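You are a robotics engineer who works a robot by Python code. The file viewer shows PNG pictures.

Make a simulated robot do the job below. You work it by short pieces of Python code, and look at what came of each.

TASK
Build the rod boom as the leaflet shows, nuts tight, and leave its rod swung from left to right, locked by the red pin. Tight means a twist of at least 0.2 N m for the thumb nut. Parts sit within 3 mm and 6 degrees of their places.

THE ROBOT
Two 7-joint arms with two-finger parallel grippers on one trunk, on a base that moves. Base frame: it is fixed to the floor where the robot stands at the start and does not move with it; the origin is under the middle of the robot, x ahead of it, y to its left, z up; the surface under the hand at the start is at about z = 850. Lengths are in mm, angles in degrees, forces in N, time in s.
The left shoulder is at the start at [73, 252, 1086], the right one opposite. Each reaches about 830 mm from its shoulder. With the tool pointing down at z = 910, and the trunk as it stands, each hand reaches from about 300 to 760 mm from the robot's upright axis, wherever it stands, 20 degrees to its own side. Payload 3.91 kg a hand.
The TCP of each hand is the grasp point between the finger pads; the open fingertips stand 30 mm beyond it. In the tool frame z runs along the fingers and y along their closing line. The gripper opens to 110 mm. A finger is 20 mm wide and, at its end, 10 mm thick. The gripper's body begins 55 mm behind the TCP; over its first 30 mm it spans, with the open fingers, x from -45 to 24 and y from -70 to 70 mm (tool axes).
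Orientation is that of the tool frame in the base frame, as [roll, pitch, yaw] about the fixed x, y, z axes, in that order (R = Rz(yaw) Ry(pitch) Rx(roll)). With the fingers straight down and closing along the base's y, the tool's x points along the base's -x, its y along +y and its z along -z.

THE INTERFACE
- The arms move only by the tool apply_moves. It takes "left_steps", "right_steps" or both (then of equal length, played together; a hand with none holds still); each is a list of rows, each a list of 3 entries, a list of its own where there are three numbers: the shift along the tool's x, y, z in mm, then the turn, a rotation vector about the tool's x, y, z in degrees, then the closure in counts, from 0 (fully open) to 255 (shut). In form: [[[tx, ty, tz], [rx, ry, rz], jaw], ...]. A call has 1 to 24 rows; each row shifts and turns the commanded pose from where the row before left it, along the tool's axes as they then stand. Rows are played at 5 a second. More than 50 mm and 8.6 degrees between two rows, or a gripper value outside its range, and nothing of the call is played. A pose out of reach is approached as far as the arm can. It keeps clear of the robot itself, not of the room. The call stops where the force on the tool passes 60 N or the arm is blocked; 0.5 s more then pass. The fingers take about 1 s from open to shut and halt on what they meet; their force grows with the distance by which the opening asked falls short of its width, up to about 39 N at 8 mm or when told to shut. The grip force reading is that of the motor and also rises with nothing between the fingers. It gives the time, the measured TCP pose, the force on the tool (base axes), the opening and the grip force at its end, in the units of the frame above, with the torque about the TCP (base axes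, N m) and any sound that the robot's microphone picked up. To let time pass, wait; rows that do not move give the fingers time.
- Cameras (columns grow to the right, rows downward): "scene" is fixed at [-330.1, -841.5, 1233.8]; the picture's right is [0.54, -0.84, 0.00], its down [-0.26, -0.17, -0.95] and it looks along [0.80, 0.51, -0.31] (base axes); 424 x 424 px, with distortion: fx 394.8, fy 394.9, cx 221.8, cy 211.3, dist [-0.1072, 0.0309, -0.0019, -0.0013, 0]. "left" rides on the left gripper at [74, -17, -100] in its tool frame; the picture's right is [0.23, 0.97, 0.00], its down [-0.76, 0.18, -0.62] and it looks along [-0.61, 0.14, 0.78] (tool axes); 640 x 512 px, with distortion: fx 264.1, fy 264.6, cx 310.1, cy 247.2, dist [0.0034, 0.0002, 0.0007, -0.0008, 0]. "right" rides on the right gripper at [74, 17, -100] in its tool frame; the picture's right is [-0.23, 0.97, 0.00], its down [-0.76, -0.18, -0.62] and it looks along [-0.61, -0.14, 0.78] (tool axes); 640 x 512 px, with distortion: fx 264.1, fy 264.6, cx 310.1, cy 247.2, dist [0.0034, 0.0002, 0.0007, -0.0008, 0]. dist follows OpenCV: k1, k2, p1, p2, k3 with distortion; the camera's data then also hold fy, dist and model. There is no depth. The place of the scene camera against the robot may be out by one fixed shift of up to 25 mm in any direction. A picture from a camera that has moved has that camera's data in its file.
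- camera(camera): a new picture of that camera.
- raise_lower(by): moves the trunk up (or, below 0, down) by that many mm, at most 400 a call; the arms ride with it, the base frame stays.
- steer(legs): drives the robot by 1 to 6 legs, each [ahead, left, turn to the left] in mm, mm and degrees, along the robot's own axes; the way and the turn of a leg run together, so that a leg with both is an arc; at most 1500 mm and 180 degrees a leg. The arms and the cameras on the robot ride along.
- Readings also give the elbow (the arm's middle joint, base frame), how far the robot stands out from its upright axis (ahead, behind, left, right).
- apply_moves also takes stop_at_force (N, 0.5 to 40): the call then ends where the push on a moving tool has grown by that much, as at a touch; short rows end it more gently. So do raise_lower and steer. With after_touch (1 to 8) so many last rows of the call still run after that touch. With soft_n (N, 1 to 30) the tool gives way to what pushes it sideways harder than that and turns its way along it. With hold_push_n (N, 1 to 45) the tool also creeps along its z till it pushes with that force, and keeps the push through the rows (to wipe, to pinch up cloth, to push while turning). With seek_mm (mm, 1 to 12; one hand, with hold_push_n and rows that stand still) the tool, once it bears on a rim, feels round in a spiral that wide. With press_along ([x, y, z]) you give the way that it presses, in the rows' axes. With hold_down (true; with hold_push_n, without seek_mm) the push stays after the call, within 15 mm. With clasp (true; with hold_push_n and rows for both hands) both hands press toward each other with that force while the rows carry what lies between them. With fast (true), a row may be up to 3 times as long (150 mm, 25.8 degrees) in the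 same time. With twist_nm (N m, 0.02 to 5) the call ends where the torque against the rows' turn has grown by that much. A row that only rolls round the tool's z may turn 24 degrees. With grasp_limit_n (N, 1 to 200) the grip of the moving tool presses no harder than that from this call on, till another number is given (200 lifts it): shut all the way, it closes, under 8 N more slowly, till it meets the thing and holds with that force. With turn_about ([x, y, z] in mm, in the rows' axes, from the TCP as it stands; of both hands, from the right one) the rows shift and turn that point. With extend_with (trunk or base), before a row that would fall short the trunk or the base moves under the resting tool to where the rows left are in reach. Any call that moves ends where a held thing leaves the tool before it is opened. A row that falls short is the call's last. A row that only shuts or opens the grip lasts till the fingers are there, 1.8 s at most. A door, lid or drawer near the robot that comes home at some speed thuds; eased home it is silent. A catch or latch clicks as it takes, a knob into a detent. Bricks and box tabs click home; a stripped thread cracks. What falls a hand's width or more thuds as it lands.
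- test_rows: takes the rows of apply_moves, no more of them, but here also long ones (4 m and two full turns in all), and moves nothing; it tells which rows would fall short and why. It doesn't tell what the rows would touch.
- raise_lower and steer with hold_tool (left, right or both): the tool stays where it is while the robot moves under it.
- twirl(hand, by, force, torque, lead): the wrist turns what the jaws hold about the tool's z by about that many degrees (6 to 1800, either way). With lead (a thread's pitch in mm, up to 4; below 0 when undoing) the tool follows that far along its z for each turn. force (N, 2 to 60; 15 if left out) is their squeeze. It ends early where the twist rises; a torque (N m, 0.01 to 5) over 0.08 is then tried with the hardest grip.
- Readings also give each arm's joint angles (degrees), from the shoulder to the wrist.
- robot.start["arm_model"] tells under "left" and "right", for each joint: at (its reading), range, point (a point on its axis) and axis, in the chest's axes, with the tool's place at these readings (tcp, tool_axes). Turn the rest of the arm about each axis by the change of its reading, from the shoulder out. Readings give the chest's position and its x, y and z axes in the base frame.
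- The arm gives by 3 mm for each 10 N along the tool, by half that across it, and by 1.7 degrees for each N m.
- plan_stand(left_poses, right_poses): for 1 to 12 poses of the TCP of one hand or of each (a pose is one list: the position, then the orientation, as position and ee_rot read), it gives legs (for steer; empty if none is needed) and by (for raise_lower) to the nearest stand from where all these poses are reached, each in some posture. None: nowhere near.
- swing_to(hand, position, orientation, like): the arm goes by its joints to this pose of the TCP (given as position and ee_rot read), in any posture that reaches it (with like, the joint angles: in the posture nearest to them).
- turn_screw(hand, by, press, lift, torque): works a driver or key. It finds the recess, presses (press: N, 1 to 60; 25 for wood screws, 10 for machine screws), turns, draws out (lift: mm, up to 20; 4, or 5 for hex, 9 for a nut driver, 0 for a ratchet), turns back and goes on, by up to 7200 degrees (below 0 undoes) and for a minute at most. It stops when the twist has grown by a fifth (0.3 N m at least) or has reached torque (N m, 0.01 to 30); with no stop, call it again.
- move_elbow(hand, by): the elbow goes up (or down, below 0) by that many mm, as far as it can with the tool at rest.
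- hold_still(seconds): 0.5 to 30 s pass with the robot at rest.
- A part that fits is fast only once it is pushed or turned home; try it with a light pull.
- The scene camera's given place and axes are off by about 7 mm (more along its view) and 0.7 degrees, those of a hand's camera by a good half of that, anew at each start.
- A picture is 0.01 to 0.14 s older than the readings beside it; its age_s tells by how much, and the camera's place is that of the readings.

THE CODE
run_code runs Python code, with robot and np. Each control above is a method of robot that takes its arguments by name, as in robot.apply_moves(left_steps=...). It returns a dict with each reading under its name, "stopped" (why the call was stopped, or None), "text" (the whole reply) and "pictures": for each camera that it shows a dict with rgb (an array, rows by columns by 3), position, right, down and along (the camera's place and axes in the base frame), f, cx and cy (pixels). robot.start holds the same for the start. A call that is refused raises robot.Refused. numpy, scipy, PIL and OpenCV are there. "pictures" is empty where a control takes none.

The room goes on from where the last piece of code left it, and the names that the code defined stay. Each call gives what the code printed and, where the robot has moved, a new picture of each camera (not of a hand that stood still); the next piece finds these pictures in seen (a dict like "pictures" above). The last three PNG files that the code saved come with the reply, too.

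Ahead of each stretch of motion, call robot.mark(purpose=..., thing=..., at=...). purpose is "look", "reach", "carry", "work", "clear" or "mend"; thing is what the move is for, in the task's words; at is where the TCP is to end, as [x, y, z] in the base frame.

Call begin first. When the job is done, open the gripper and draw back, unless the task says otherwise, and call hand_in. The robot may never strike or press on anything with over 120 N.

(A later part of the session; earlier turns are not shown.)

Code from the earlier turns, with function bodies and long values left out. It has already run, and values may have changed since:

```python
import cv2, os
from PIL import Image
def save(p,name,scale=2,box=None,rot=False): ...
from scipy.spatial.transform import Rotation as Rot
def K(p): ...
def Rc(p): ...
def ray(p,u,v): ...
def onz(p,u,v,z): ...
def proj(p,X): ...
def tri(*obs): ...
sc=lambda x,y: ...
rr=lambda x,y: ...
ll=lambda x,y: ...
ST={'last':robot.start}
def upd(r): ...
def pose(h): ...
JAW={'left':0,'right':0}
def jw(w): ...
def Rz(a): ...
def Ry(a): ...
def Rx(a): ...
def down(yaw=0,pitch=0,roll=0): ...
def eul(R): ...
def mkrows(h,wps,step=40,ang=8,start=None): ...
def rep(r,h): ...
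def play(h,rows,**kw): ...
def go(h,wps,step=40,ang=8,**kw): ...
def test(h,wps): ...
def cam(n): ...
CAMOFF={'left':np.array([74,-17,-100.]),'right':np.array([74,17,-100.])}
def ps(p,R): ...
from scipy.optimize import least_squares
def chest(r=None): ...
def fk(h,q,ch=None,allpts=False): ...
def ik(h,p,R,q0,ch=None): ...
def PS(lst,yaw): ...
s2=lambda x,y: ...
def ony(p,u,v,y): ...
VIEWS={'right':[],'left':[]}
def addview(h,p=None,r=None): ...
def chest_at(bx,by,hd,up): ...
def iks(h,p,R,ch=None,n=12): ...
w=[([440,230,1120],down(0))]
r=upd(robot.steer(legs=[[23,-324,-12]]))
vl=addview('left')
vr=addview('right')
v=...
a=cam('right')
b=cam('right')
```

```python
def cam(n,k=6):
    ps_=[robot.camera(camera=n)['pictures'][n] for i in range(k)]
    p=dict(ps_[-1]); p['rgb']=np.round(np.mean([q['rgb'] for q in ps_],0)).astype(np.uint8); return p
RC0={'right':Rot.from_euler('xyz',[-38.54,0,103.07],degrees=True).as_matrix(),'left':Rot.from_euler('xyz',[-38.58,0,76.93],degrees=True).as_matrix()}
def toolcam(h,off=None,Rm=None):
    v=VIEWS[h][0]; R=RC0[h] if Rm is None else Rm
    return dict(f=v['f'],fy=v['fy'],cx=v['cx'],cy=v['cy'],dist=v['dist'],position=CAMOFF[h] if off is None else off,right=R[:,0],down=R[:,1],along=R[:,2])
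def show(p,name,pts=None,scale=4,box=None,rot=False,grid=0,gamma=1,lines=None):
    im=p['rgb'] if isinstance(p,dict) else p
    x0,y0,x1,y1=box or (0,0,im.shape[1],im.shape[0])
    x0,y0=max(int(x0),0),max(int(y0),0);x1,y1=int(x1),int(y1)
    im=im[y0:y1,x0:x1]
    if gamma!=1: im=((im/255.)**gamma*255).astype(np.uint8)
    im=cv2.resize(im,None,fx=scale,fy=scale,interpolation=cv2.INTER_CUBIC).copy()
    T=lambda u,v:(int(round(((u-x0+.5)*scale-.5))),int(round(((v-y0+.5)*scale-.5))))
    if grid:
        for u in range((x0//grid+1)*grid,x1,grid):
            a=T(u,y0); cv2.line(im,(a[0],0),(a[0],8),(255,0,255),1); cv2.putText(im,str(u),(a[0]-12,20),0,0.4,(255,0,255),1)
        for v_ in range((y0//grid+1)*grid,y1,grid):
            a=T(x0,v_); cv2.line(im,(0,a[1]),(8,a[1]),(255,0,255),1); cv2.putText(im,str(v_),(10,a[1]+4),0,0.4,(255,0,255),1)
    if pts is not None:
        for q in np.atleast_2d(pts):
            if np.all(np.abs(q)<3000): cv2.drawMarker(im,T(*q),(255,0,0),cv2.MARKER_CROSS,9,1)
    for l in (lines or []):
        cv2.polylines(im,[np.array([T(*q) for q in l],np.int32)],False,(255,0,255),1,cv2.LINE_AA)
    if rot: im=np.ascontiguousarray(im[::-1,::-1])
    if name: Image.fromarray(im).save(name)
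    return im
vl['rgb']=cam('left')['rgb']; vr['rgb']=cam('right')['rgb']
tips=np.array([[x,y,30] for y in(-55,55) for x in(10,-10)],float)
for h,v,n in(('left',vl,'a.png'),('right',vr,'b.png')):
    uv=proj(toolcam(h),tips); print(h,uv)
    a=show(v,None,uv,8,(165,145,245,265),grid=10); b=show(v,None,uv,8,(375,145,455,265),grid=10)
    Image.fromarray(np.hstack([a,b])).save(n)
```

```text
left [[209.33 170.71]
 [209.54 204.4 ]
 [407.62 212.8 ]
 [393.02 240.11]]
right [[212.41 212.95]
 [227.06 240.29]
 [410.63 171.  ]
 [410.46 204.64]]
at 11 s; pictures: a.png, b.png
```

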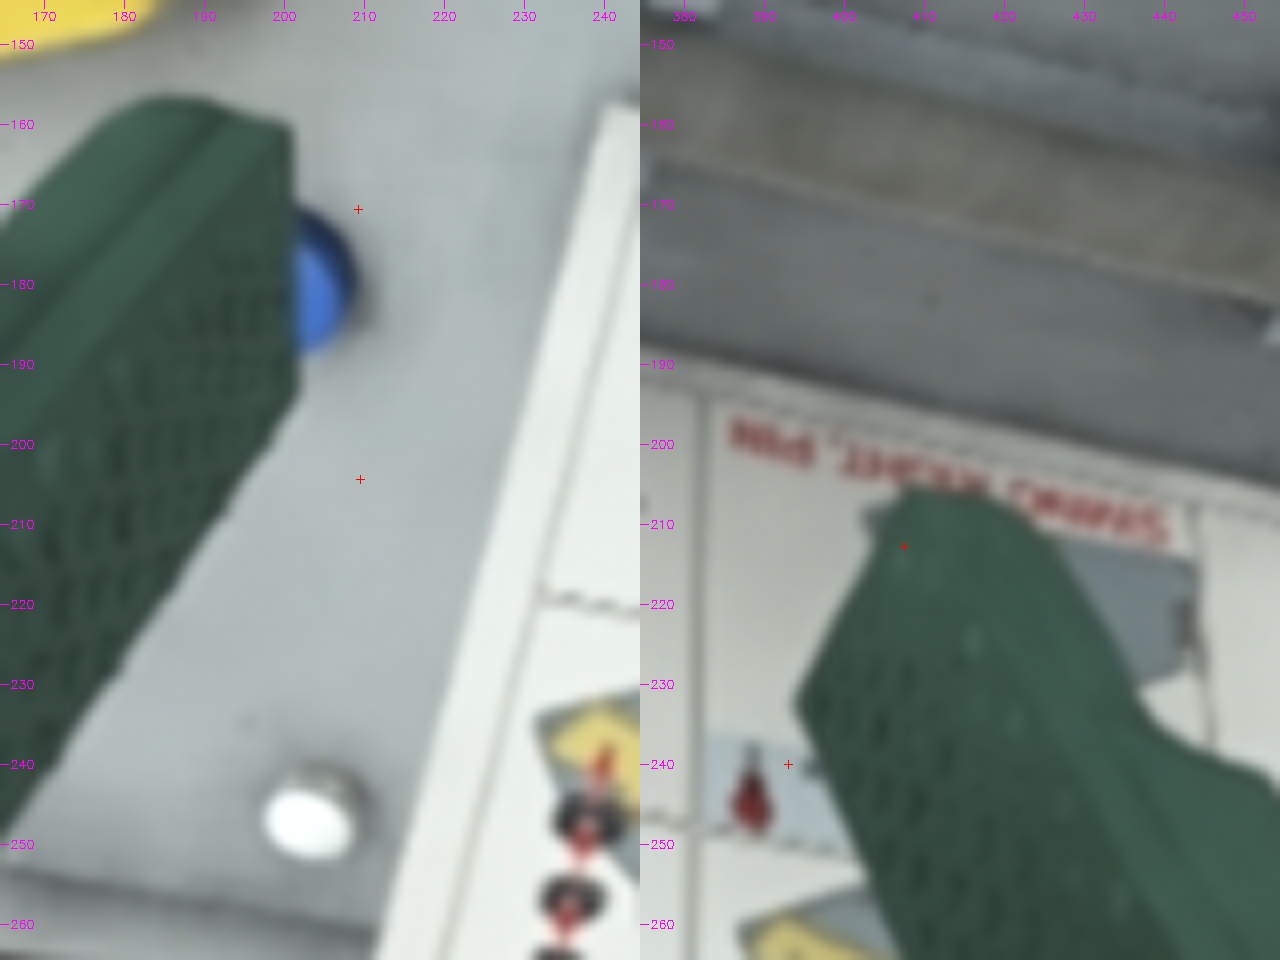

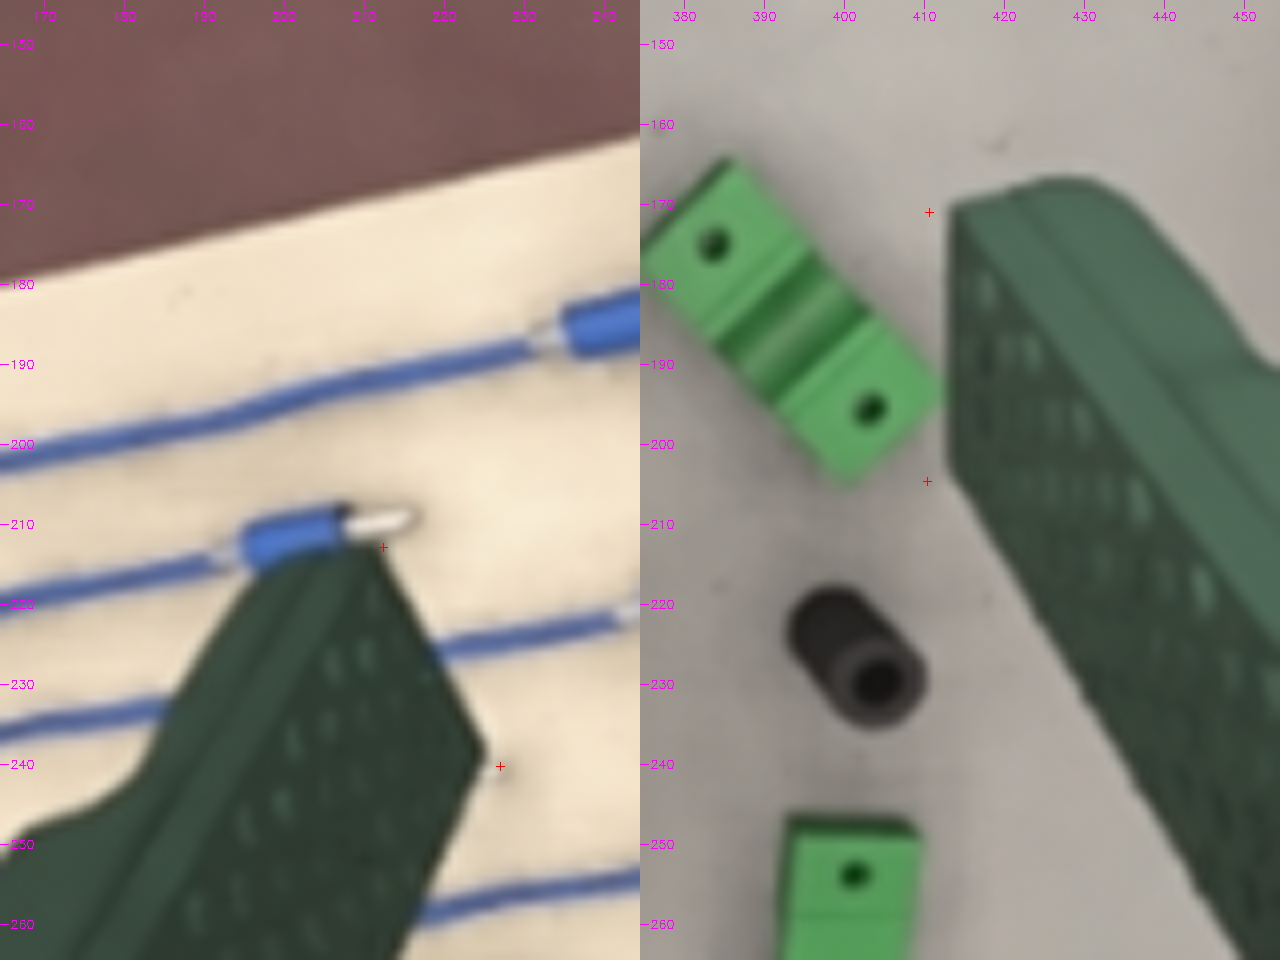

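```python
from scipy import ndimage as ndi
def blob(v,u0,v0,r,it=2,ret=False):
    im=v['rgb'].astype(np.float32); U=4
    for _ in range(it):
        W=int(np.ceil(r*2.2))+2; x0,y0=int(round(u0))-W,int(round(v0))-W
        if x0<0 or y0<0 or x0+2*W+1>im.shape[1] or y0+2*W+1>im.shape[0]:
            P=np.pad(im,((60,60),(60,60),(0,0)),mode='edge'); c=P[max(y0+60,0):y0+60+2*W+1,max(x0+60,0):x0+60+2*W+1]
            if c.shape[:2]!=(2*W+1,2*W+1): return None
        else: c=im[y0:y0+2*W+1,x0:x0+2*W+1]
        c=cv2.resize(c,None,fx=U,fy=U,interpolation=cv2.INTER_CUBIC)
        yy,xx=np.mgrid[:c.shape[0],:c.shape[1]]; X=(xx+.5)/U-.5+x0; Y=(yy+.5)/U-.5+y0
        d=np.hypot(X-u0,Y-v0)
        ci=np.median(c[d<max(r*0.6,0.8)],0); co=np.median(c[(d>r*1.45)&(d<r*1.9+1)],0)
        ax=ci-co; n=ax@ax
        if n<100: return None
        m=(((c-co)@ax/n)>0.5)&(d<r*1.9+1)
        lab,k=ndi.label(m)
        if k==0: return None
        l=np.bincount(lab[(d<r*0.8+.5)&m].ravel(),minlength=2); l[0]=0
        m=ndi.binary_fill_holes(lab==l.argmax())
        if m.sum()==0: return None
        u0,v0=X[m].mean(),Y[m].mean()
    return (u0,v0,np.sqrt(m.sum()/np.pi)/U)
# feature: name -> (R1 pixel in the 2.5x turned picture, z guess, radius mm)
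r1=lambda x,y:(640-x/2.5-.5,300-y/2.5-.5)
F0={'scrL':(829,425,864,6),'scrR':(1135,420,864,6),'scrB':(921,600,864,6),'ear':(1084,434,877,5),
'lowA1':(386,358,866,3.2),'lowA2':(442,386,866,3.2),'upA1':(612,475,866,3.2),'upA2':(689,444,866,3.2),
'upB1':(1287,266,866,3.2),'upB2':(1303,326,866,3.2),'lowB1':(1364,491,866,3.2),'lowB2':(1447,568,866,3.2),
'plA1':(568,343,853,3.2),'plA2':(524,408,853,3.2),'plB1':(112,666,853,3.2),'plB2':(204,664,853,3.2),
'nut1':(296,637,860,2.8),'nut2':(690,361,860,2.8),'nut3':(890,72,860,2.8),'nut4':(1000,76,860,2.8),
'white1':(777,285,864,8),'white2':(800,76,864,8),'blue':(807,179,864,11),'pin':(647,610,905,12),
'postW':(1105,570,922,4.5),'postR':(1110,302,912,4),'postL':(853,305,912,4),'slvB':(1364,393,890,4.5),'slvA':(302,326,890,4.5),
'discL':(188,481,860,5),'discS':(1204,163,860,5)}
FX={};FR_={}
for k,(x,y,z,rad) in F0.items():
    FX[k]=onz(VIEWS['right'][1],*r1(x,y),z); FR_[k]=rad
HE={h:np.zeros(6) for h in('left','right')}
def camof(v,he=None,dp=None):
    he=HE[v['hand']] if he is None else he; dp=v.get('dp',np.zeros(6)) if dp is None else dp
    h=v['hand']
    Rt=Rc(v)@RC0[h].T; pt=np.array(v['position'])-Rt@CAMOFF[h]
    Rt=Rot.from_rotvec(dp[3:],degrees=True).as_matrix()@Rt; pt=pt+dp[:3]
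    R=Rt@RC0[h]@Rot.from_rotvec(he[3:],degrees=True).as_matrix()
    o=dict(v); o.update(position=pt+Rt@(CAMOFF[h]+he[:3]),right=R[:,0],down=R[:,1],along=R[:,2],Tp=pt,TR=Rt); return o
def tcam(h,he=None):
    he=HE[h] if he is None else he
    return toolcam(h,CAMOFF[h]+he[:3],RC0[h]@Rot.from_rotvec(he[3:],degrees=True).as_matrix())
TIPOBS={'left':np.array([[201.2,160.2],[202.0,194.0],[407.3,205.6],[393.6,232.8]]),'right':np.array([[211.6,212.2],[225.5,238.8],[413.0,170.3],[412.9,202.8]])}
for h in HE:
    s=least_squares(lambda he:np.r_[(proj(tcam(h,he),tips)-TIPOBS[h]).ravel()/0.7,he[:3]/3,he[3:]/0.35],np.zeros(6)); HE[h]=s.x; print(h,s.x,s.fun[:8]*.7)
def sheet(v,names,name,W=14,sc=5,obs=None):
    tiles=[]; c=camof(v)
    for k in names:
        uv=proj(c,FX[k])
        if not(2<uv[0]<638 and 2<uv[1]<330): continue
        o=(obs or v.get('obs',{})).get(k)
        ce=uv if o is None else o
        P=np.pad(v['rgb'],((40,40),(40,40),(0,0)))
        x0,y0=int(ce[0])-W+40,int(ce[1])-W+40
        t=show(P,None,None if o is None else [np.array(o[:2])+40],sc,(x0,y0,x0+2*W,y0+2*W))
        cv2.circle(t,(int((uv[0]+40-x0+.5)*sc),int((uv[1]+40-y0+.5)*sc)),3,(0,255,255),1)
        cv2.putText(t,k,(2,12),0,0.45,(255,0,255),1); tiles.append(t)
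    while len(tiles)%10: tiles.append(np.zeros_like(tiles[0]))
    im=np.vstack([np.hstack(tiles[i:i+10]) for i in range(0,len(tiles),10)])
    if name: Image.fromarray(im).save(name)
    return im
def detect(v,names,maxd=5):
    c=camof(v); ob={}
    for k in names:
        uv=proj(c,FX[k]); dist=(FX[k]-c['position'])@c['along']
        if dist<20 or not(4<uv[0]<636 and 4<uv[1]<330): continue
        r=FR_[k]*v['f']/dist*0.95
        b=blob(v,uv[0],uv[1],r,3)
        if b and np.hypot(b[0]-uv[0],b[1]-uv[1])<maxd and 0.6<b[2]/r<1.5: ob[k]=b[:2]
    return ob
ims=[]
for v in VIEWS['right']:
    v['obs']=detect(v,FX); ims.append(sheet(v,FX,None))
Image.fromarray(np.vstack(ims[:2])).save('a.png');Image.fromarray(np.vstack(ims[2:])).save('b.png')
```

```text
left [-5.29  3.15  2.02 -0.22  0.02 -0.15] [ 0.21 -0.82  0.27  1.24  0.49 -0.87 -1.02  0.68]
right [-1.29 -0.69  1.75 -0.11  0.06 -0.13] [-0.27 -0.53  0.72  0.68 -0.01 -0.9  -0.39  0.88]
at 11 s; pictures: a.png, b.png
```

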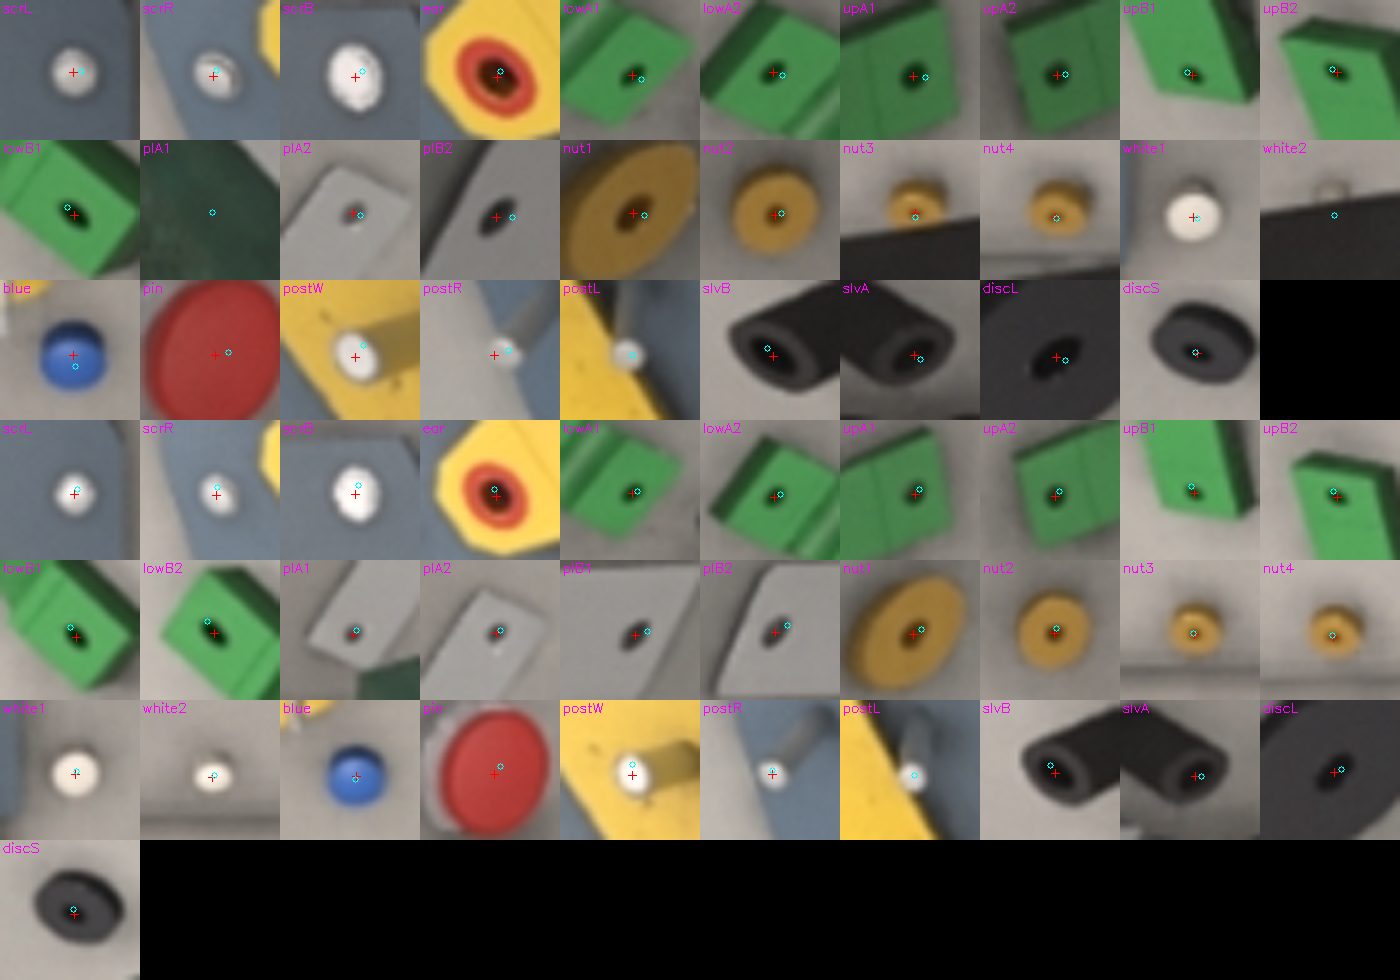

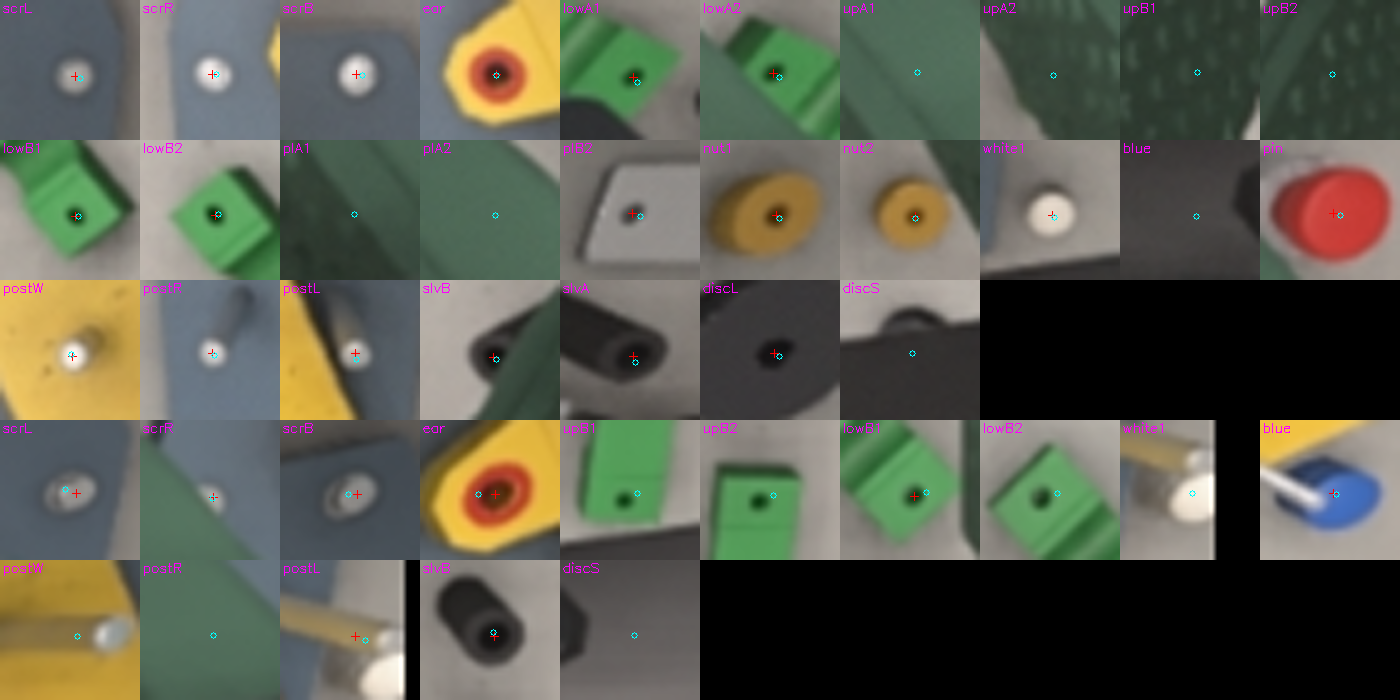

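```python
from scipy.sparse import lil_matrix
def fproj(pos,R,X,v):
    Xc=(X-pos)@R; x=Xc[:,0]/Xc[:,2]; y=Xc[:,1]/Xc[:,2]; k1,k2,p1,p2,k3=v['dist']; r2=x*x+y*y; s=1+k1*r2+k2*r2*r2
    return np.c_[v['f']*(x*s+2*p1*x*y+p2*(r2+2*x*x))+v['cx'],v['fy']*(y*s+p1*(r2+2*y*y)+2*p2*x*y)+v['cy']]
SIGP,SIGR=0.6,0.06
ZP={}   # z priors: name->(z,sigma)
def BA(verbose=True):
    vs=[v for h in VIEWS for v in VIEWS[h] if v.get('obs')]
    names=sorted({k for v in vs for k in v['obs']}); ix={k:i for i,k in enumerate(names)}
    X0=np.array([FX[k] for k in names]); nv=len(vs); o2=12+6*nv
    x0=np.r_[HE['left'],HE['right'],np.concatenate([v.get('dp',np.zeros(6)) for v in vs]),X0.ravel()]
    pre=[]
    for v in vs:
        h=v['hand']; Rt=Rc(v)@RC0[h].T; pt=np.array(v['position'])-Rt@CAMOFF[h]
        pre.append((Rt,pt,np.array([ix[k] for k in v['obs']]),np.array([o[:2] for o in v['obs'].values()]),np.array([o[2] if len(o)>2 else 0.35 for o in v['obs'].values()])))
    zs=np.array([ZP[k][1] if k in ZP else 30 for k in names]); Z0=X0.copy(); Z0[:,2]=[ZP[k][0] if k in ZP else FX[k][2] for k in names]
    def f(x):
        he={'left':x[:6],'right':x[6:12]}; X=x[o2:].reshape(-1,3); out=[]
        RH={h:RC0[h]@Rot.from_rotvec(he[h][3:],degrees=True).as_matrix() for h in he}
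        for h in('left','right'):
            out.append(((fproj(CAMOFF[h]+he[h][:3],RH[h],tips,VIEWS[h][0])-TIPOBS[h])/0.9).ravel()); out.append(np.r_[he[h][:3]/3,he[h][3:]/0.35])
        D=x[12:o2].reshape(-1,6); DR=Rot.from_rotvec(D[:,3:],degrees=True).as_matrix()
        for i,(v,(Rt,pt,ii,uv,sg)) in enumerate(zip(vs,pre)):
            h=v['hand']; R=DR[i]@Rt
            e=(fproj(pt+D[i,:3]+R@(CAMOFF[h]+he[h][:3]),R@RH[h],X[ii],v)-uv)/sg[:,None]
            n=np.sqrt((e**2).sum(1))+1e-9; e=e*(np.sqrt(4*np.log1p(n*n/4))/n)[:,None]
            out.append(e.ravel()); out.append(np.r_[D[i,:3]/SIGP,D[i,3:]/SIGR])
        out.append(((X-Z0)/np.c_[np.full((len(X),2),100.),zs]).ravel())
        return np.concatenate(out)
    m=len(f(x0)); Sp=lil_matrix((m,len(x0)),dtype=int); Sp[:14,:6]=1; Sp[14:28,6:12]=1; r=28
    for i,(v,(Rt,pt,ii,uv,sg)) in enumerate(zip(vs,pre)):
        c=0 if v['hand']=='left' else 6; n=2*len(ii)
        Sp[r:r+n,c:c+6]=1; Sp[r:r+n+6,12+6*i:18+6*i]=1
        for j,k in enumerate(ii): Sp[r+2*j:r+2*j+2,o2+3*k:o2+3*k+3]=1
        r+=n+6
    for j in range(3*len(names)): Sp[r+j,o2+j]=1
    from scipy.optimize._numdiff import approx_derivative,group_columns
    Sp=Sp.tocsr(); g=group_columns(Sp); x=x0.copy()
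    for it in range(12):
        e=f(x); J=approx_derivative(f,x,method='2-point',abs_step=1e-4,sparsity=(Sp,g)); H=(J.T@J).toarray()
        dx=-np.linalg.solve(H,J.T@e); a=1
        while (f(x+a*dx)**2).sum()>(e**2).sum() and a>0.01: a/=2
        x=x+a*dx
        if np.abs(dx).max()<0.01: break
    C=np.sqrt(np.diag(np.linalg.inv(H)))
    HE['left'],HE['right']=x[:6].copy(),x[6:12].copy()
    for i,v in enumerate(vs): v['dp']=x[12+6*i:18+6*i].copy()
    for k,i in ix.items(): FX[k]=x[o2+3*i:o2+3*i+3].copy(); FS[k]=C[o2+3*i:o2+3*i+3]
    print('HE L',HE['left'],C[:6]);print('HE R',HE['right'],C[6:12])
    for h in VIEWS:
      for i,v in enumerate(VIEWS[h]):
        if not v.get('obs') or (not verbose and i<len(VIEWS[h])-2): continue
        c=camof(v); e={k:np.linalg.norm(proj(c,FX[k])-np.array(o[:2])) for k,o in v['obs'].items()}
        print(h,i,'n',len(e),'med %.2f'%np.median(list(e.values())),'dp',v['dp'],{k:round(float(x),1) for k,x in e.items() if x>1})
FS={}
for i,ks in{0:['postR','blue'],2:['postL','slvB'],3:['scrR','postL','blue','scrL','scrB']}.items():
    for k in ks: VIEWS['right'][i]['obs'].pop(k,None)
BA()
for v in (VIEWS['left'][0],VIEWS['left'][2]): v['obs']=detect(v,FX,4)
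v=VIEWS['right'][3]; o=detect(v,['upB1','upB2','lowB1','lowB2'],3); v['obs'].update(o)
BA()
Image.fromarray(np.vstack([sheet(v,FX,None) for v in (VIEWS['left'][0],VIEWS['left'][2])])).save('a.png')
for k in FX: print(k,FX[k],FS.get(k))
```

```text
HE L [-5.34  3.08  1.92 -0.19  0.05 -0.13] [0.82 0.97 0.71 0.33 0.32 0.21]
HE R [-1.31  0.07  1.57 -0.12 -0.21 -0.11] [0.66 0.55 0.69 0.26 0.17 0.09]
right 0 n 24 med 0.07 dp [ 0.01  0.26  0.2  -0.   -0.02 -0.04] {}
right 1 n 30 med 0.04 dp [-0.71 -0.18 -0.32 -0.01  0.06  0.04] {}
right 2 n 17 med 0.07 dp [ 0.76  0.01  0.19  0.02 -0.04 -0.01] {}
right 3 n 3 med 0.04 dp [-0.06 -0.08 -0.07 -0.01  0.01  0.  ] {}
HE L [-5.38  3.31  1.59 -0.12 -0.03  0.13] [0.68 0.74 0.63 0.25 0.24 0.13]
HE R [-1.59  0.72  1.71 -0.1  -0.48 -0.19] [0.52 0.46 0.61 0.18 0.12 0.08]
right 0 n 24 med 0.08 dp [-0.09 -0.21 -0.04 -0.02 -0.   -0.02] {}
right 1 n 30 med 0.07 dp [-0.7  -0.25 -0.58 -0.03  0.06  0.06] {}
right 2 n 17 med 0.06 dp [ 0.63 -0.2   0.5   0.02 -0.05 -0.05] {}
right 3 n 6 med 0.06 dp [ 0.17 -0.09 -0.03 -0.   -0.01 -0.01] {}
left 0 n 6 med 0.09 dp [ 0.24 -0.44  0.31 -0.03 -0.01 -0.02] {}
left 2 n 4 med 0.47 dp [-0.24  1.18 -0.17  0.05  0.   -0.  ] {'nut3': 2.7}
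scrL [ 356.6  -323.    863.47] [1.5  0.83 3.67]
scrR [ 311.47 -532.66  864.85] [1.27 1.72 2.99]
scrB [ 247.69 -353.7   861.3 ] [1.08 0.88 3.36]
ear [ 308.45 -485.45  881.35] [1.09 0.98 1.33]
lowA1 [474.49 -16.9  865.4 ] [1.31 1.04 2.21]
lowA2 [444.56 -58.96 864.86] [1.22 0.93 2.  ]
upA1 [ 360.76 -173.02  856.89] [2.91 2.56 9.48]
upA2 [ 366.39 -226.54  864.68] [ 3.25  1.59 10.08]
upB1 [ 391.93 -715.85  862.68] [1.39 1.27 1.56]
upB2 [ 344.59 -694.56  862.58] [1.32 1.22 1.47]
lowB1 [ 237.36 -657.28  863.  ] [1.22 1.12 1.38]
lowB2 [ 189.27 -677.1   862.77] [1.23 1.12 1.54]
plA1 [ 462.18 -142.4   852.85] [1.34 0.93 2.28]
plA2 [ 420.39 -111.75  852.48] [1.24 0.88 2.03]
plB1 [325.82 113.48 852.32] [ 5.33 23.32 29.13]
plB2 [315.19  63.04 851.41] [1.41 3.42 4.49]
nut1 [314.5    8.4  862.14] [1.36 2.94 4.35]
nut2 [ 423.76 -233.03  863.43] [1.22 0.79 2.3 ]
nut3 [ 678.57 -464.85  853.74] [4.38 2.33 4.7 ]
nut4 [ 644.93 -572.35  858.29] [6.81 4.91 7.35]
white1 [ 469.68 -306.76  860.74] [1.44 0.89 2.3 ]
white2 [ 685.47 -372.37  863.49] [4.41 1.88 4.97]
blue [ 559.15 -350.61  863.81] [19.51  4.13 29.4 ]
pin [ 276.99 -199.37  901.66] [1.03 1.1  3.56]
postW [ 236.59 -444.64  929.24] [0.92 1.08 2.28]
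postR [ 378.66 -530.5   914.2 ] [1.76 1.99 3.96]
postL [ 419.06 -349.88  912.  ] None
slvB [ 288.24 -678.83  891.61] [1.19 1.11 1.34]
slvA [497.41  28.27 894.28] [1.34 1.17 2.29]
discL [421.06 100.95 858.1 ] [2.23 4.01 4.73]
discS [ 502.53 -715.65  856.38] [4.04 6.33 6.46]
at 11 s; pictures: a.png
```

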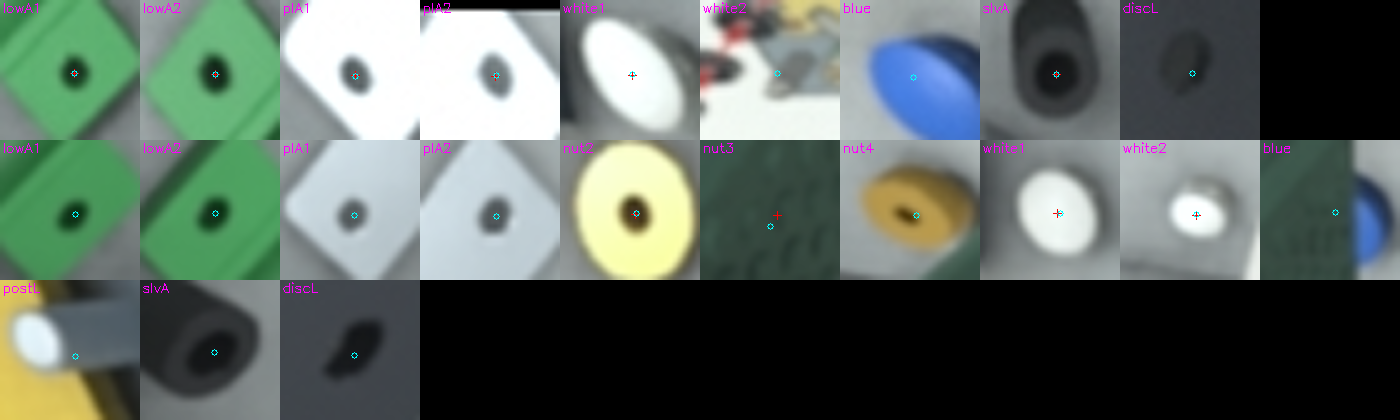

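```python
def detect(v,names,maxd=4,srch=3):
    c=camof(v); ob={}; g=v['rgb'].astype(np.float32)
    for k in names:
        uv=proj(c,FX[k]); dist=(FX[k]-c['position'])@c['along']
        if dist<20 or not(4<uv[0]<636 and 4<uv[1]<330): continue
        if occl(v,uv): continue
        r=FR_[k]*v['f']/dist*0.9; st=uv
        if srch and r<5:
            D=np.linalg.norm(cv2.GaussianBlur(g,(0,0),r*0.6)-cv2.GaussianBlur(g,(0,0),r*1.3),axis=2)
            x0,y0=int(round(uv[0]))-srch,int(round(uv[1]))-srch; w=D[y0:y0+2*srch+1,x0:x0+2*srch+1]
            j=np.unravel_index(w.argmax(),w.shape); st=(x0+j[1],y0+j[0])
        b=blob(v,st[0],st[1],r,3)
        if b and np.hypot(b[0]-uv[0],b[1]-uv[1])<maxd and 0.6<b[2]/r<1.5: ob[k]=b[:2]
    return ob
def occl(v,uv):
    h=v['hand']; u=uv[0] if h=='right' else 620-uv[0]
    if uv[1]>(325-(u-110)*0.135)-(12 if h=='right' else 20): return True
    w=v.get('w',110)/2; tc=tcam(h)
    for s in(-1,1):
        P=np.array([[x,s*y,z] for x in(-10.5,10.5) for y,z in((w-.5,30.5),(w+10,30.5),(w+18,0),(w+22,-50),(w-.5,-50))],float)
        hull=cv2.convexHull(proj(tc,P).astype(np.float32))
        if cv2.pointPolygonTest(hull,(float(uv[0]),float(uv[1])),True)>-2: return True
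    return False
_add=addview
def addview(h):
    v=_add(h); v['w']=ST['last'][h+'_grip_width']; return v
def go2(wl,wr,step=40,ang=8,**kw):
    a=mkrows('left',wl,step,ang); b=mkrows('right',wr,step,ang); n=max(len(a),len(b))
    a+=[[[0,0,0],[0,0,0],a[-1][2]]]*(n-len(a)); b+=[[[0,0,0],[0,0,0],b[-1][2]]]*(n-len(b))
    for i in range(0,n,24):
        r=upd(robot.apply_moves(left_steps=a[i:i+24],right_steps=b[i:i+24],**kw)); JAW['left']=a[i:i+24][-1][2]; JAW['right']=b[i:i+24][-1][2]
        if r['stopped']: break
    rep(r,'left'); rep(r,'right'); return r
v=VIEWS['left'][2]; v['obs']=detect(v,[k for k in FX if k not in('discL','postL','blue')]); v['obs']['postL']=blob(v,138,55,5)[:2]
VIEWS['right'][1]['obs']['postL']=(640-853/2.5-.5,300-305/2.5-.5,0.6)
BA(False); print(FX['postL'],FX['slvA'],FX['slvB'])
wl=[([480,28,1000],down(-5),jw(55))]; wr=[([280,-672,1000],down(-12),jw(55))]
test('left',wl);test('right',wr)
robot.mark(purpose='reach',thing='black sleeves',at=[288,-679,905])
r=go2(wl,wr,step=35,ang=6); print(r['left_joint angles'],r['right_joint angles'])
vl=addview('left'); vr=addview('right')
for v in(vl,vr): v['obs']=detect(v,FX)
Image.fromarray(np.vstack([sheet(v,FX,None,W=20,sc=3) for v in (vl,vr)])).save('a.png')
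```

```text
HE L [-5.54  2.98  1.7  -0.11  0.09  0.13] [0.67 0.63 0.62 0.25 0.2  0.11]
HE R [-1.51  0.77  1.63 -0.11 -0.49 -0.2 ] [0.49 0.45 0.61 0.17 0.12 0.08]
right 2 n 17 med 0.06 dp [ 0.58 -0.21  0.5   0.02 -0.04 -0.05] {}
right 3 n 6 med 0.06 dp [ 0.19 -0.09 -0.01 -0.   -0.01 -0.01] {}
left 2 n 9 med 0.08 dp [-0.17  1.22 -0.31  0.06  0.    0.  ] {}
[ 416.84 -353.11  916.89] [497.46  28.46 894.07] [ 288.22 -678.88  891.86]
every row is in reach
every row is in reach
left t 13.8 pos [478.8, 27.7, 1002.2] rpy* [ 0.3  0.1 -5. ] F [-0.3, -0.7, -0.3] M [-0.03, 0.01, -0.02] w 55.1 g 0.0 stop None
   > left joints allow a turn about the tool's z of: [30.0, -310.0]
   > right joints allow a turn about the tool's z of: [110.0, -230.0]
right t 13.8 pos [282.3, -668.9, 1001.5] rpy* [  0.4  -0.1 -12. ] F [0.0, -0.4, -0.4] M [0.03, 0.01, 0.01] w 55.2 g 0.0 stop None
   > left joints allow a turn about the tool's z of: [30.0, -310.0]
   > right joints allow a turn about the tool's z of: [110.0, -230.0]
[118.1, 81.3, -98.8, 111.9, -89.7, 88.6, -142.6] [-16.3, 134.2, 24.7, 132.9, 104.9, -52.6, 61.5]
at 14 s; pictures: scene, right, left, a.png
```

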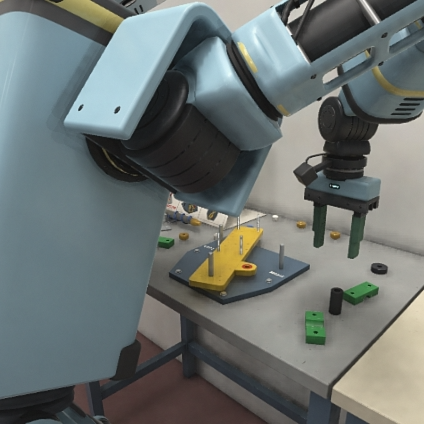

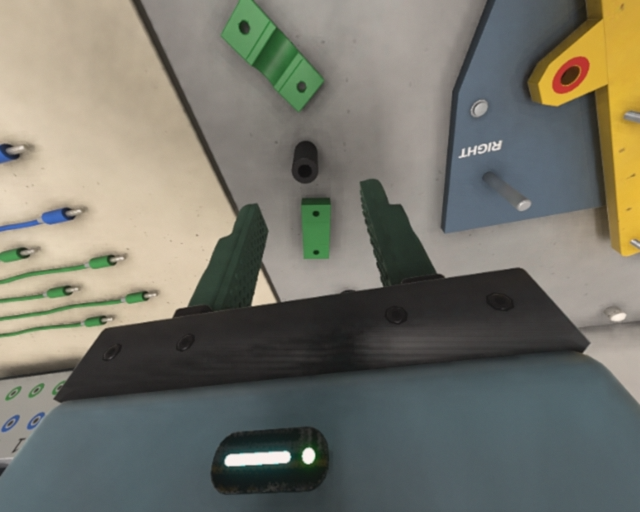

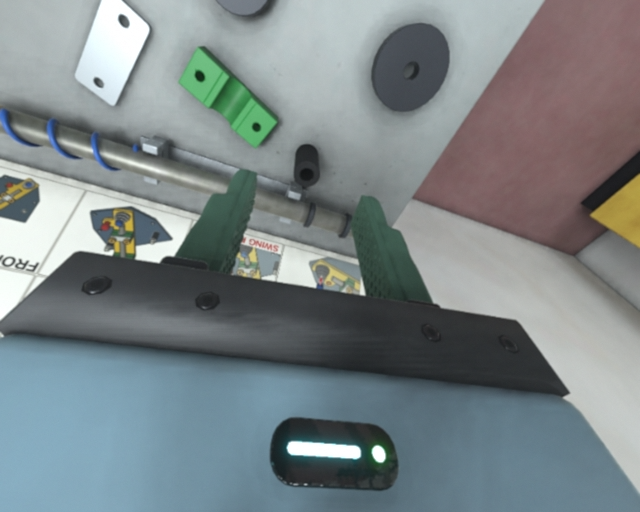

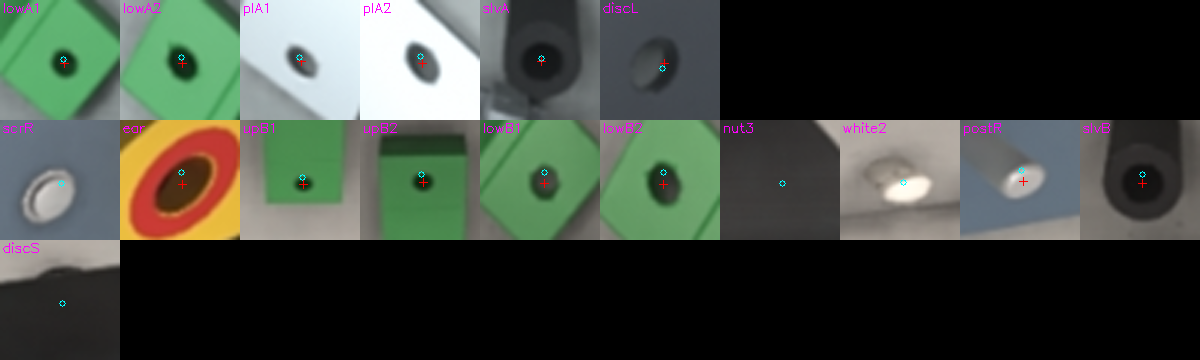

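```python
def circ(X,r,n=48,a0=0,a1=360,ax=None):
    a=np.radians(np.linspace(a0,a1,n)); D=np.c_[np.cos(a),np.sin(a),0*a]
    if ax is not None: D=D@ax.T
    return np.array(X)+r*D
def samp(im,uv):
    return np.stack([ndi.map_coordinates(im[...,k],[uv[...,1],uv[...,0]],order=3,prefilter=False,mode='nearest') for k in range(3)],-1)
def fitc(c,X,r,fixr=False,rng_=(3,2,1.5),a0=0,a1=360,pol=0,ax=None,n=60):
    # fit a flat circle (plane through X) to colour edges; pol=+1 brighter outside, -1 brighter inside
    im=c['rgb'].astype(np.float32); X=np.array(X,float); A=np.eye(3) if ax is None else ax; r0=r
    for W in rng_:
        P=circ(X,r,n,a0,a1,ax); uv=proj(c,P); tg=np.gradient(uv,axis=0); nn=np.c_[tg[:,1],-tg[:,0]]; nn/=np.linalg.norm(nn,axis=1)[:,None]
        nn*=np.sign(((uv-proj(c,X))*nn).sum(1))[:,None]
        t=np.arange(-W,W+.01,0.125); pts=uv[:,None]+t[None,:,None]*nn[:,None]
        d=samp(im,pts+0.5*nn[:,None])-samp(im,pts-0.5*nn[:,None])
        g=np.linalg.norm(d,axis=2) if pol==0 else np.maximum(pol*d.sum(2)/1.7,0)
        j=g.argmax(1); gm=g.max(1); ok=(j>0)&(j<len(t)-1); E=pts[np.arange(n),j]
        w=np.minimum(gm/(np.percentile(gm,60)+1e-6),1)*ok
        def f(x):
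            return ((proj(c,circ(X+A@[x[0],x[1],0],r0 if fixr else r+x[2],n,a0,a1,ax))-E)*nn).sum(1)*w
        s=least_squares(f,np.zeros(3),loss='cauchy',f_scale=0.25); X=X+A@[s.x[0],s.x[1],0]; r=r0 if fixr else r+s.x[2]
    return X,r,float(np.median(np.abs(s.fun)))
def over(c,name,circs,scale=8,W=None,gamma=1,pts=None):
    ls=[proj(c,circ(*q[:2],ax=q[2] if len(q)>2 else None)) for q in circs]; A=np.vstack(ls); m=(A.min(0)+A.max(0))/2; W=W or int((A.max(0)-A.min(0)).max()/2+10)
    x0=int(np.clip(m[0]-W,0,640-2*W)); y0=int(np.clip(m[1]-W,0,512-2*W))
    return show(c,name,pts,scale,(x0,y0,x0+2*W,y0+2*W),gamma=gamma,lines=ls)
def hs(ims,name):
    H=max(i.shape[0] for i in ims); Image.fromarray(np.hstack([np.pad(i,((0,H-i.shape[0]),(0,2),(0,0))) for i in ims])).save(name)
vl['obs'].pop('discL',None); vl['obs']['plA1']=blob(vl,*(proj(camof(vl),FX['plA1'])+[1,1]),5)[:2]; vl['obs']['slvA']=blob(vl,*(proj(camof(vl),FX['slvA'])+[0,1]),6)[:2]
SIGP=0.9;SIGR=0.08
BA(False)
for h in VIEWS:
    for v in VIEWS[h]:
        c=camof(v); c0=camof(v,dp=np.zeros(6)); print(h,'BA-cam',c['Tp']-c0['Tp'],'read-cam',v['tp']-c0['Tp'])
ims=[]
for v,k in((vl,'slvA'),(vr,'slvB')):
    c=camof(v); X,r,e=fitc(c,FX[k],4.5,pol=1); X2,r2,e2=fitc(c,X,9.5,pol=0); print(k,FX[k],FS[k],X,r,X2,r2)
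    ims.append(over(c,None,[(X,r),(X2,r2),([X[0],X[1],850],r2)],gamma=0.5,W=32))
c=camof(vr); X,r,e=fitc(c,FX['postR'],4); print(X,r,FS['postR']); ims.append(over(c,None,[(X,r),([X[0],X[1],860],r)],W=32))
hs(ims,'a.png')
```

```text
HE L [-4.99  3.16  1.89 -0.32 -0.01  0.03] [0.61 0.61 0.61 0.23 0.19 0.11]
HE R [-1.1   1.05  2.11 -0.35 -0.51 -0.28] [0.46 0.41 0.6  0.15 0.1  0.08]
right 3 n 6 med 0.08 dp [ 0.69 -0.14  0.21  0.   -0.04 -0.02] {}
right 4 n 7 med 0.04 dp [-0.67  0.32 -0.76 -0.01  0.01  0.01] {}
left 2 n 9 med 0.05 dp [ 0.17  1.44 -0.31  0.06 -0.01  0.01] {}
left 3 n 5 med 0.05 dp [-0.41 -0.26 -0.01 -0.    0.01 -0.01] {}
right BA-cam [-0.02 -0.3   0.06] read-cam [ 0.19  0.2  -0.91]
right BA-cam [-0.86 -0.19 -0.48] read-cam [ 1.05 -0.    0.64]
right BA-cam [ 0.7  -0.43  0.58] read-cam [0.46 0.05 0.84]
right BA-cam [ 0.69 -0.14  0.21] read-cam [ 1.39  1.15 -0.91]
right BA-cam [-0.67  0.32 -0.76] read-cam [ 0.09  1.57 -0.21]
left BA-cam [ 0.39 -0.44  0.7 ] read-cam [-0.92  0.73  0.43]
left BA-cam [0. 0. 0.] read-cam [ 0.33 -0.3   0.08]
left BA-cam [ 0.17  1.44 -0.31] read-cam [-0.39  2.6  -1.95]
left BA-cam [-0.41 -0.26 -0.01] read-cam [-1.28  1.16  1.3 ]
slvA [498.59  28.32 893.58] [1.05 0.84 1.56] [498.68  28.42 893.58] 5.529592599401436 [498.45  28.4  893.58] 10.860943516692524
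slvB [ 289.77 -679.51  892.58] [0.93 0.84 1.26] [ 289.86 -679.51  892.58] 5.614421238762494 [ 289.75 -679.41  892.58] 10.873660420617352
[ 380.2  -530.9   915.59] 4.735923932118785 [0.92 0.73 1.12]
at 14 s; pictures: a.png
```

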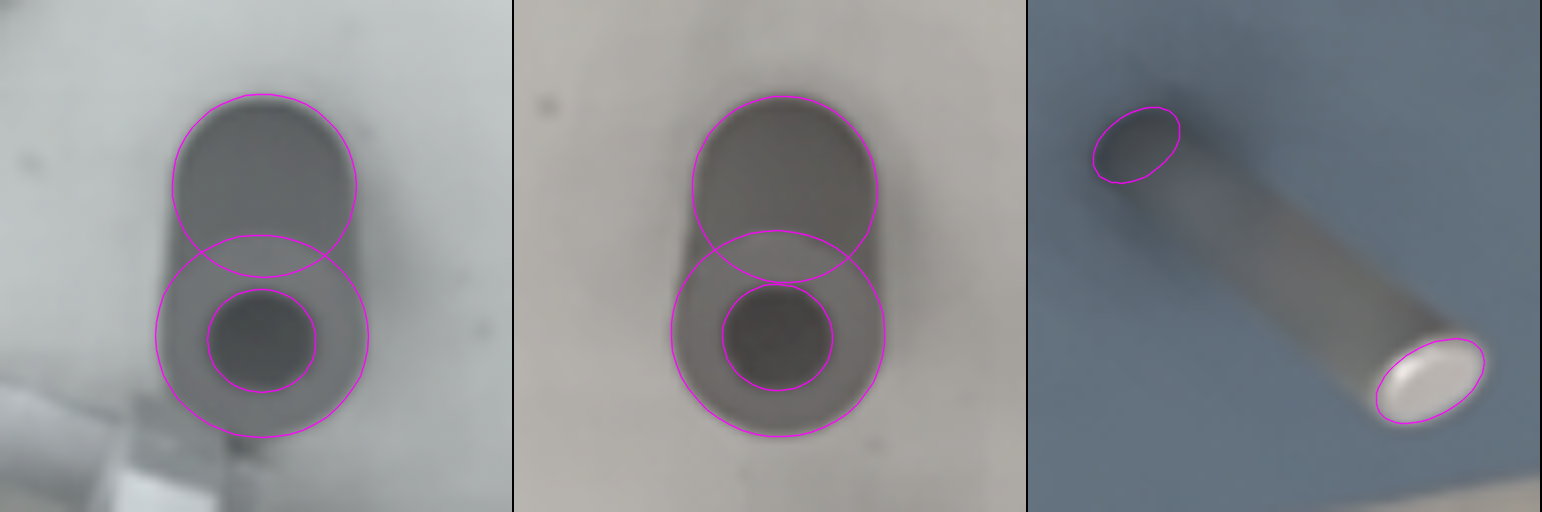

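```python
_add2=addview
def addview(h):
    v=_add2(h); v['t']=MOVES[h]; return v
MOVES={'left':0,'right':0}; vl['t']=0; vr['t']=0
def upd(r):
    if 'left_position' in r:
        for h in MOVES:
            if r[h+'_position']!=ST['last'][h+'_position']: MOVES[h]+=1
        ST['last']=r
    return r
def pose(h):
    r=ST['last']; p=np.array(r[h+'_position'],float); R=Rot.from_euler('xyz',r[h+'_ee_rot'],degrees=True).as_matrix()
    v=VIEWS[h][-1]
    if v.get('t')==MOVES[h]:
        c=camof(v)
        if len(v.get('obs',{}))>=3: return c['Tp'],c['TR']
        return (c['Tp']+p)/2,c['TR']
    return p,R
gl=np.array([*FX['slvA'][:2],906]); gr=np.array([*FX['slvB'][:2],906])
robot.mark(purpose='reach',thing='black sleeves',at=list(gr))
r=go2([(gl+[0,0,30],down(-5),jw(42),30),(gl,None,jw(38),15),(None,None,jw(10))],[(gr+[0,0,30],down(-12),jw(42),30),(gr,None,jw(38),15),(None,None,jw(10))])
vl=addview('left'); vr=addview('right')
for v in(vl,vr): v['obs']=detect(v,[k for k in FX if k[:3]!='slv' and k!='discL'])
Image.fromarray(np.vstack([sheet(v,FX,None,W=24,sc=3) for v in (vl,vr)])).save('a.png')
```

```text
left t 15.7 pos [499.2, 29.8, 906.3] rpy* [-0.2  0.  -4.9] F [0.6, 0.0, -0.6] M [-0.03, 0.0, 0.01] w 20.5 g 39.2 stop None
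   > left joints allow a turn about the tool's z of: [20.0, -310.0]
   > right joints allow a turn about the tool's z of: [100.0, -240.0]
right t 15.7 pos [288.4, -682.3, 904.5] rpy* [ -0.4   0.4 -12. ] F [0.5, -0.5, -0.2] M [0.01, 0.0, -0.01] w 20.9 g 38.7 stop None
   > left joints allow a turn about the tool's z of: [20.0, -310.0]
   > right joints allow a turn about the tool's z of: [100.0, -240.0]
at 16 s; pictures: scene, right, left, a.png
```

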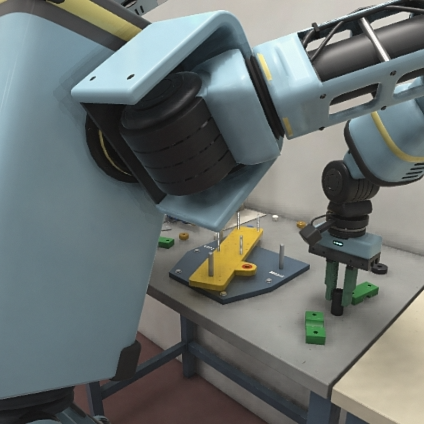

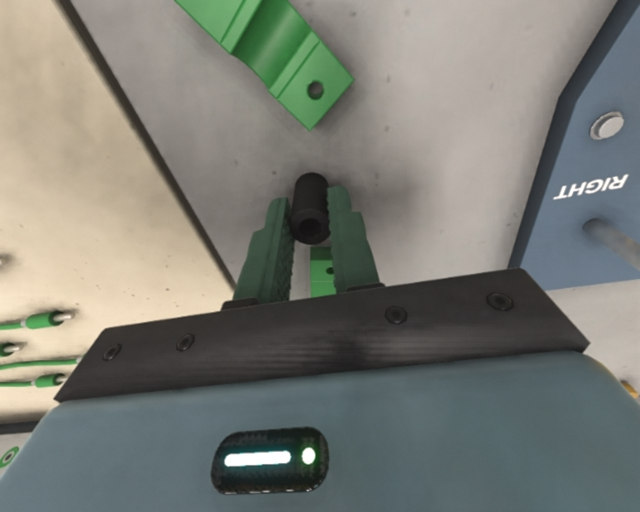

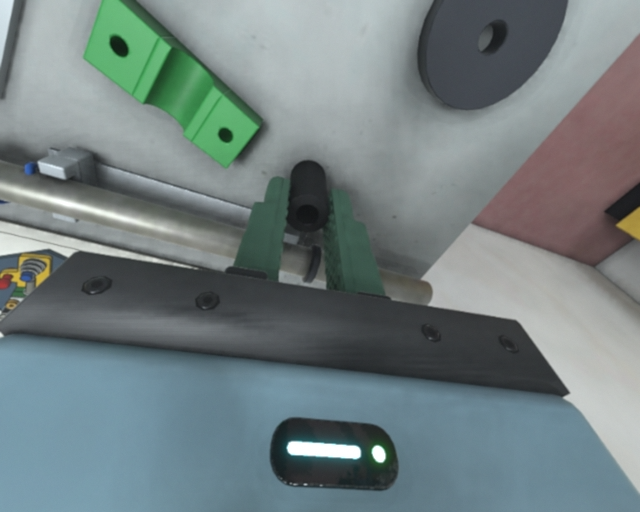

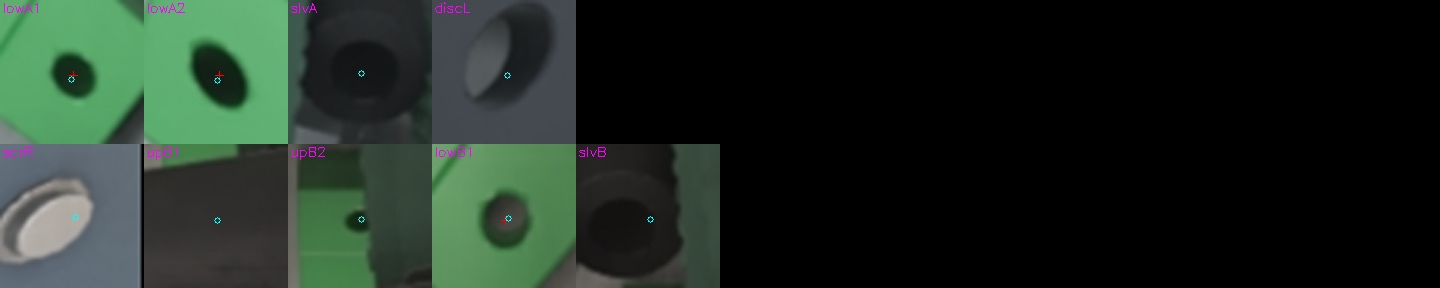

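```python
def tv(v):
    c=tcam(v['hand']); c['rgb']=v['rgb']; return c
vr['obs']={}
c=camof(vr); X,r,e=fitc(c,FX['lowB1'],3.2,pol=1); print(X,r,e); vr['obs']['lowB1']=tuple(proj(c,X))
BA(False)
ims=[]; INH={}
for v in(vl,vr):
    c=tv(v); zt=camof(v)['Tp'][2]-893; 
    X,r,e=fitc(c,[0,0,zt],5.5,pol=1,rng_=(4,2,1.5)); Xb,rb,eb=fitc(c,[0,0,zt+43],10.9,fixr=True,a0=-70,a1=70,pol=1,rng_=(4,2))
    print(v['hand'],camof(v)['Tp'],X,r,e,Xb,eb); INH[v['hand']]=X
    ims.append(over(c,None,[(X,r),(X,10.9),(Xb,rb)],gamma=0.5,W=45))
hs(ims,'a.png')
```

```text
[ 239.06 -658.81  863.62] 3.8573500558399143 0.08382829202088118
HE L [-5.1   3.12  1.87 -0.28  0.01  0.02] [0.54 0.56 0.59 0.19 0.17 0.1 ]
HE R [-1.1   1.09  2.05 -0.34 -0.52 -0.31] [0.42 0.38 0.58 0.12 0.09 0.07]
right 4 n 7 med 0.03 dp [-0.67  0.15 -0.75 -0.01  0.01  0.01] {}
right 5 n 1 med 0.02 dp [-0.07  0.36 -0.03  0.    0.   -0.  ] {}
left 3 n 5 med 0.06 dp [-0.59 -0.15 -0.05 -0.    0.01 -0.01] {}
left 4 n 2 med 0.03 dp [ 0.38 -0.22  0.07 -0.   -0.    0.  ] {}
left [500.06  28.18 906.48] [ 1.43  0.23 13.48] 5.556187523030301 0.11714847562230823 [ 1.45  0.23 56.48] 0.0716918307880782
right [ 288.35 -683.38  905.17] [-0.66 -0.39 12.17] 5.586427837506898 0.10829040787392838 [-0.85  0.04 55.17] 0.05473447597690614
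at 16 s; pictures: a.png
```

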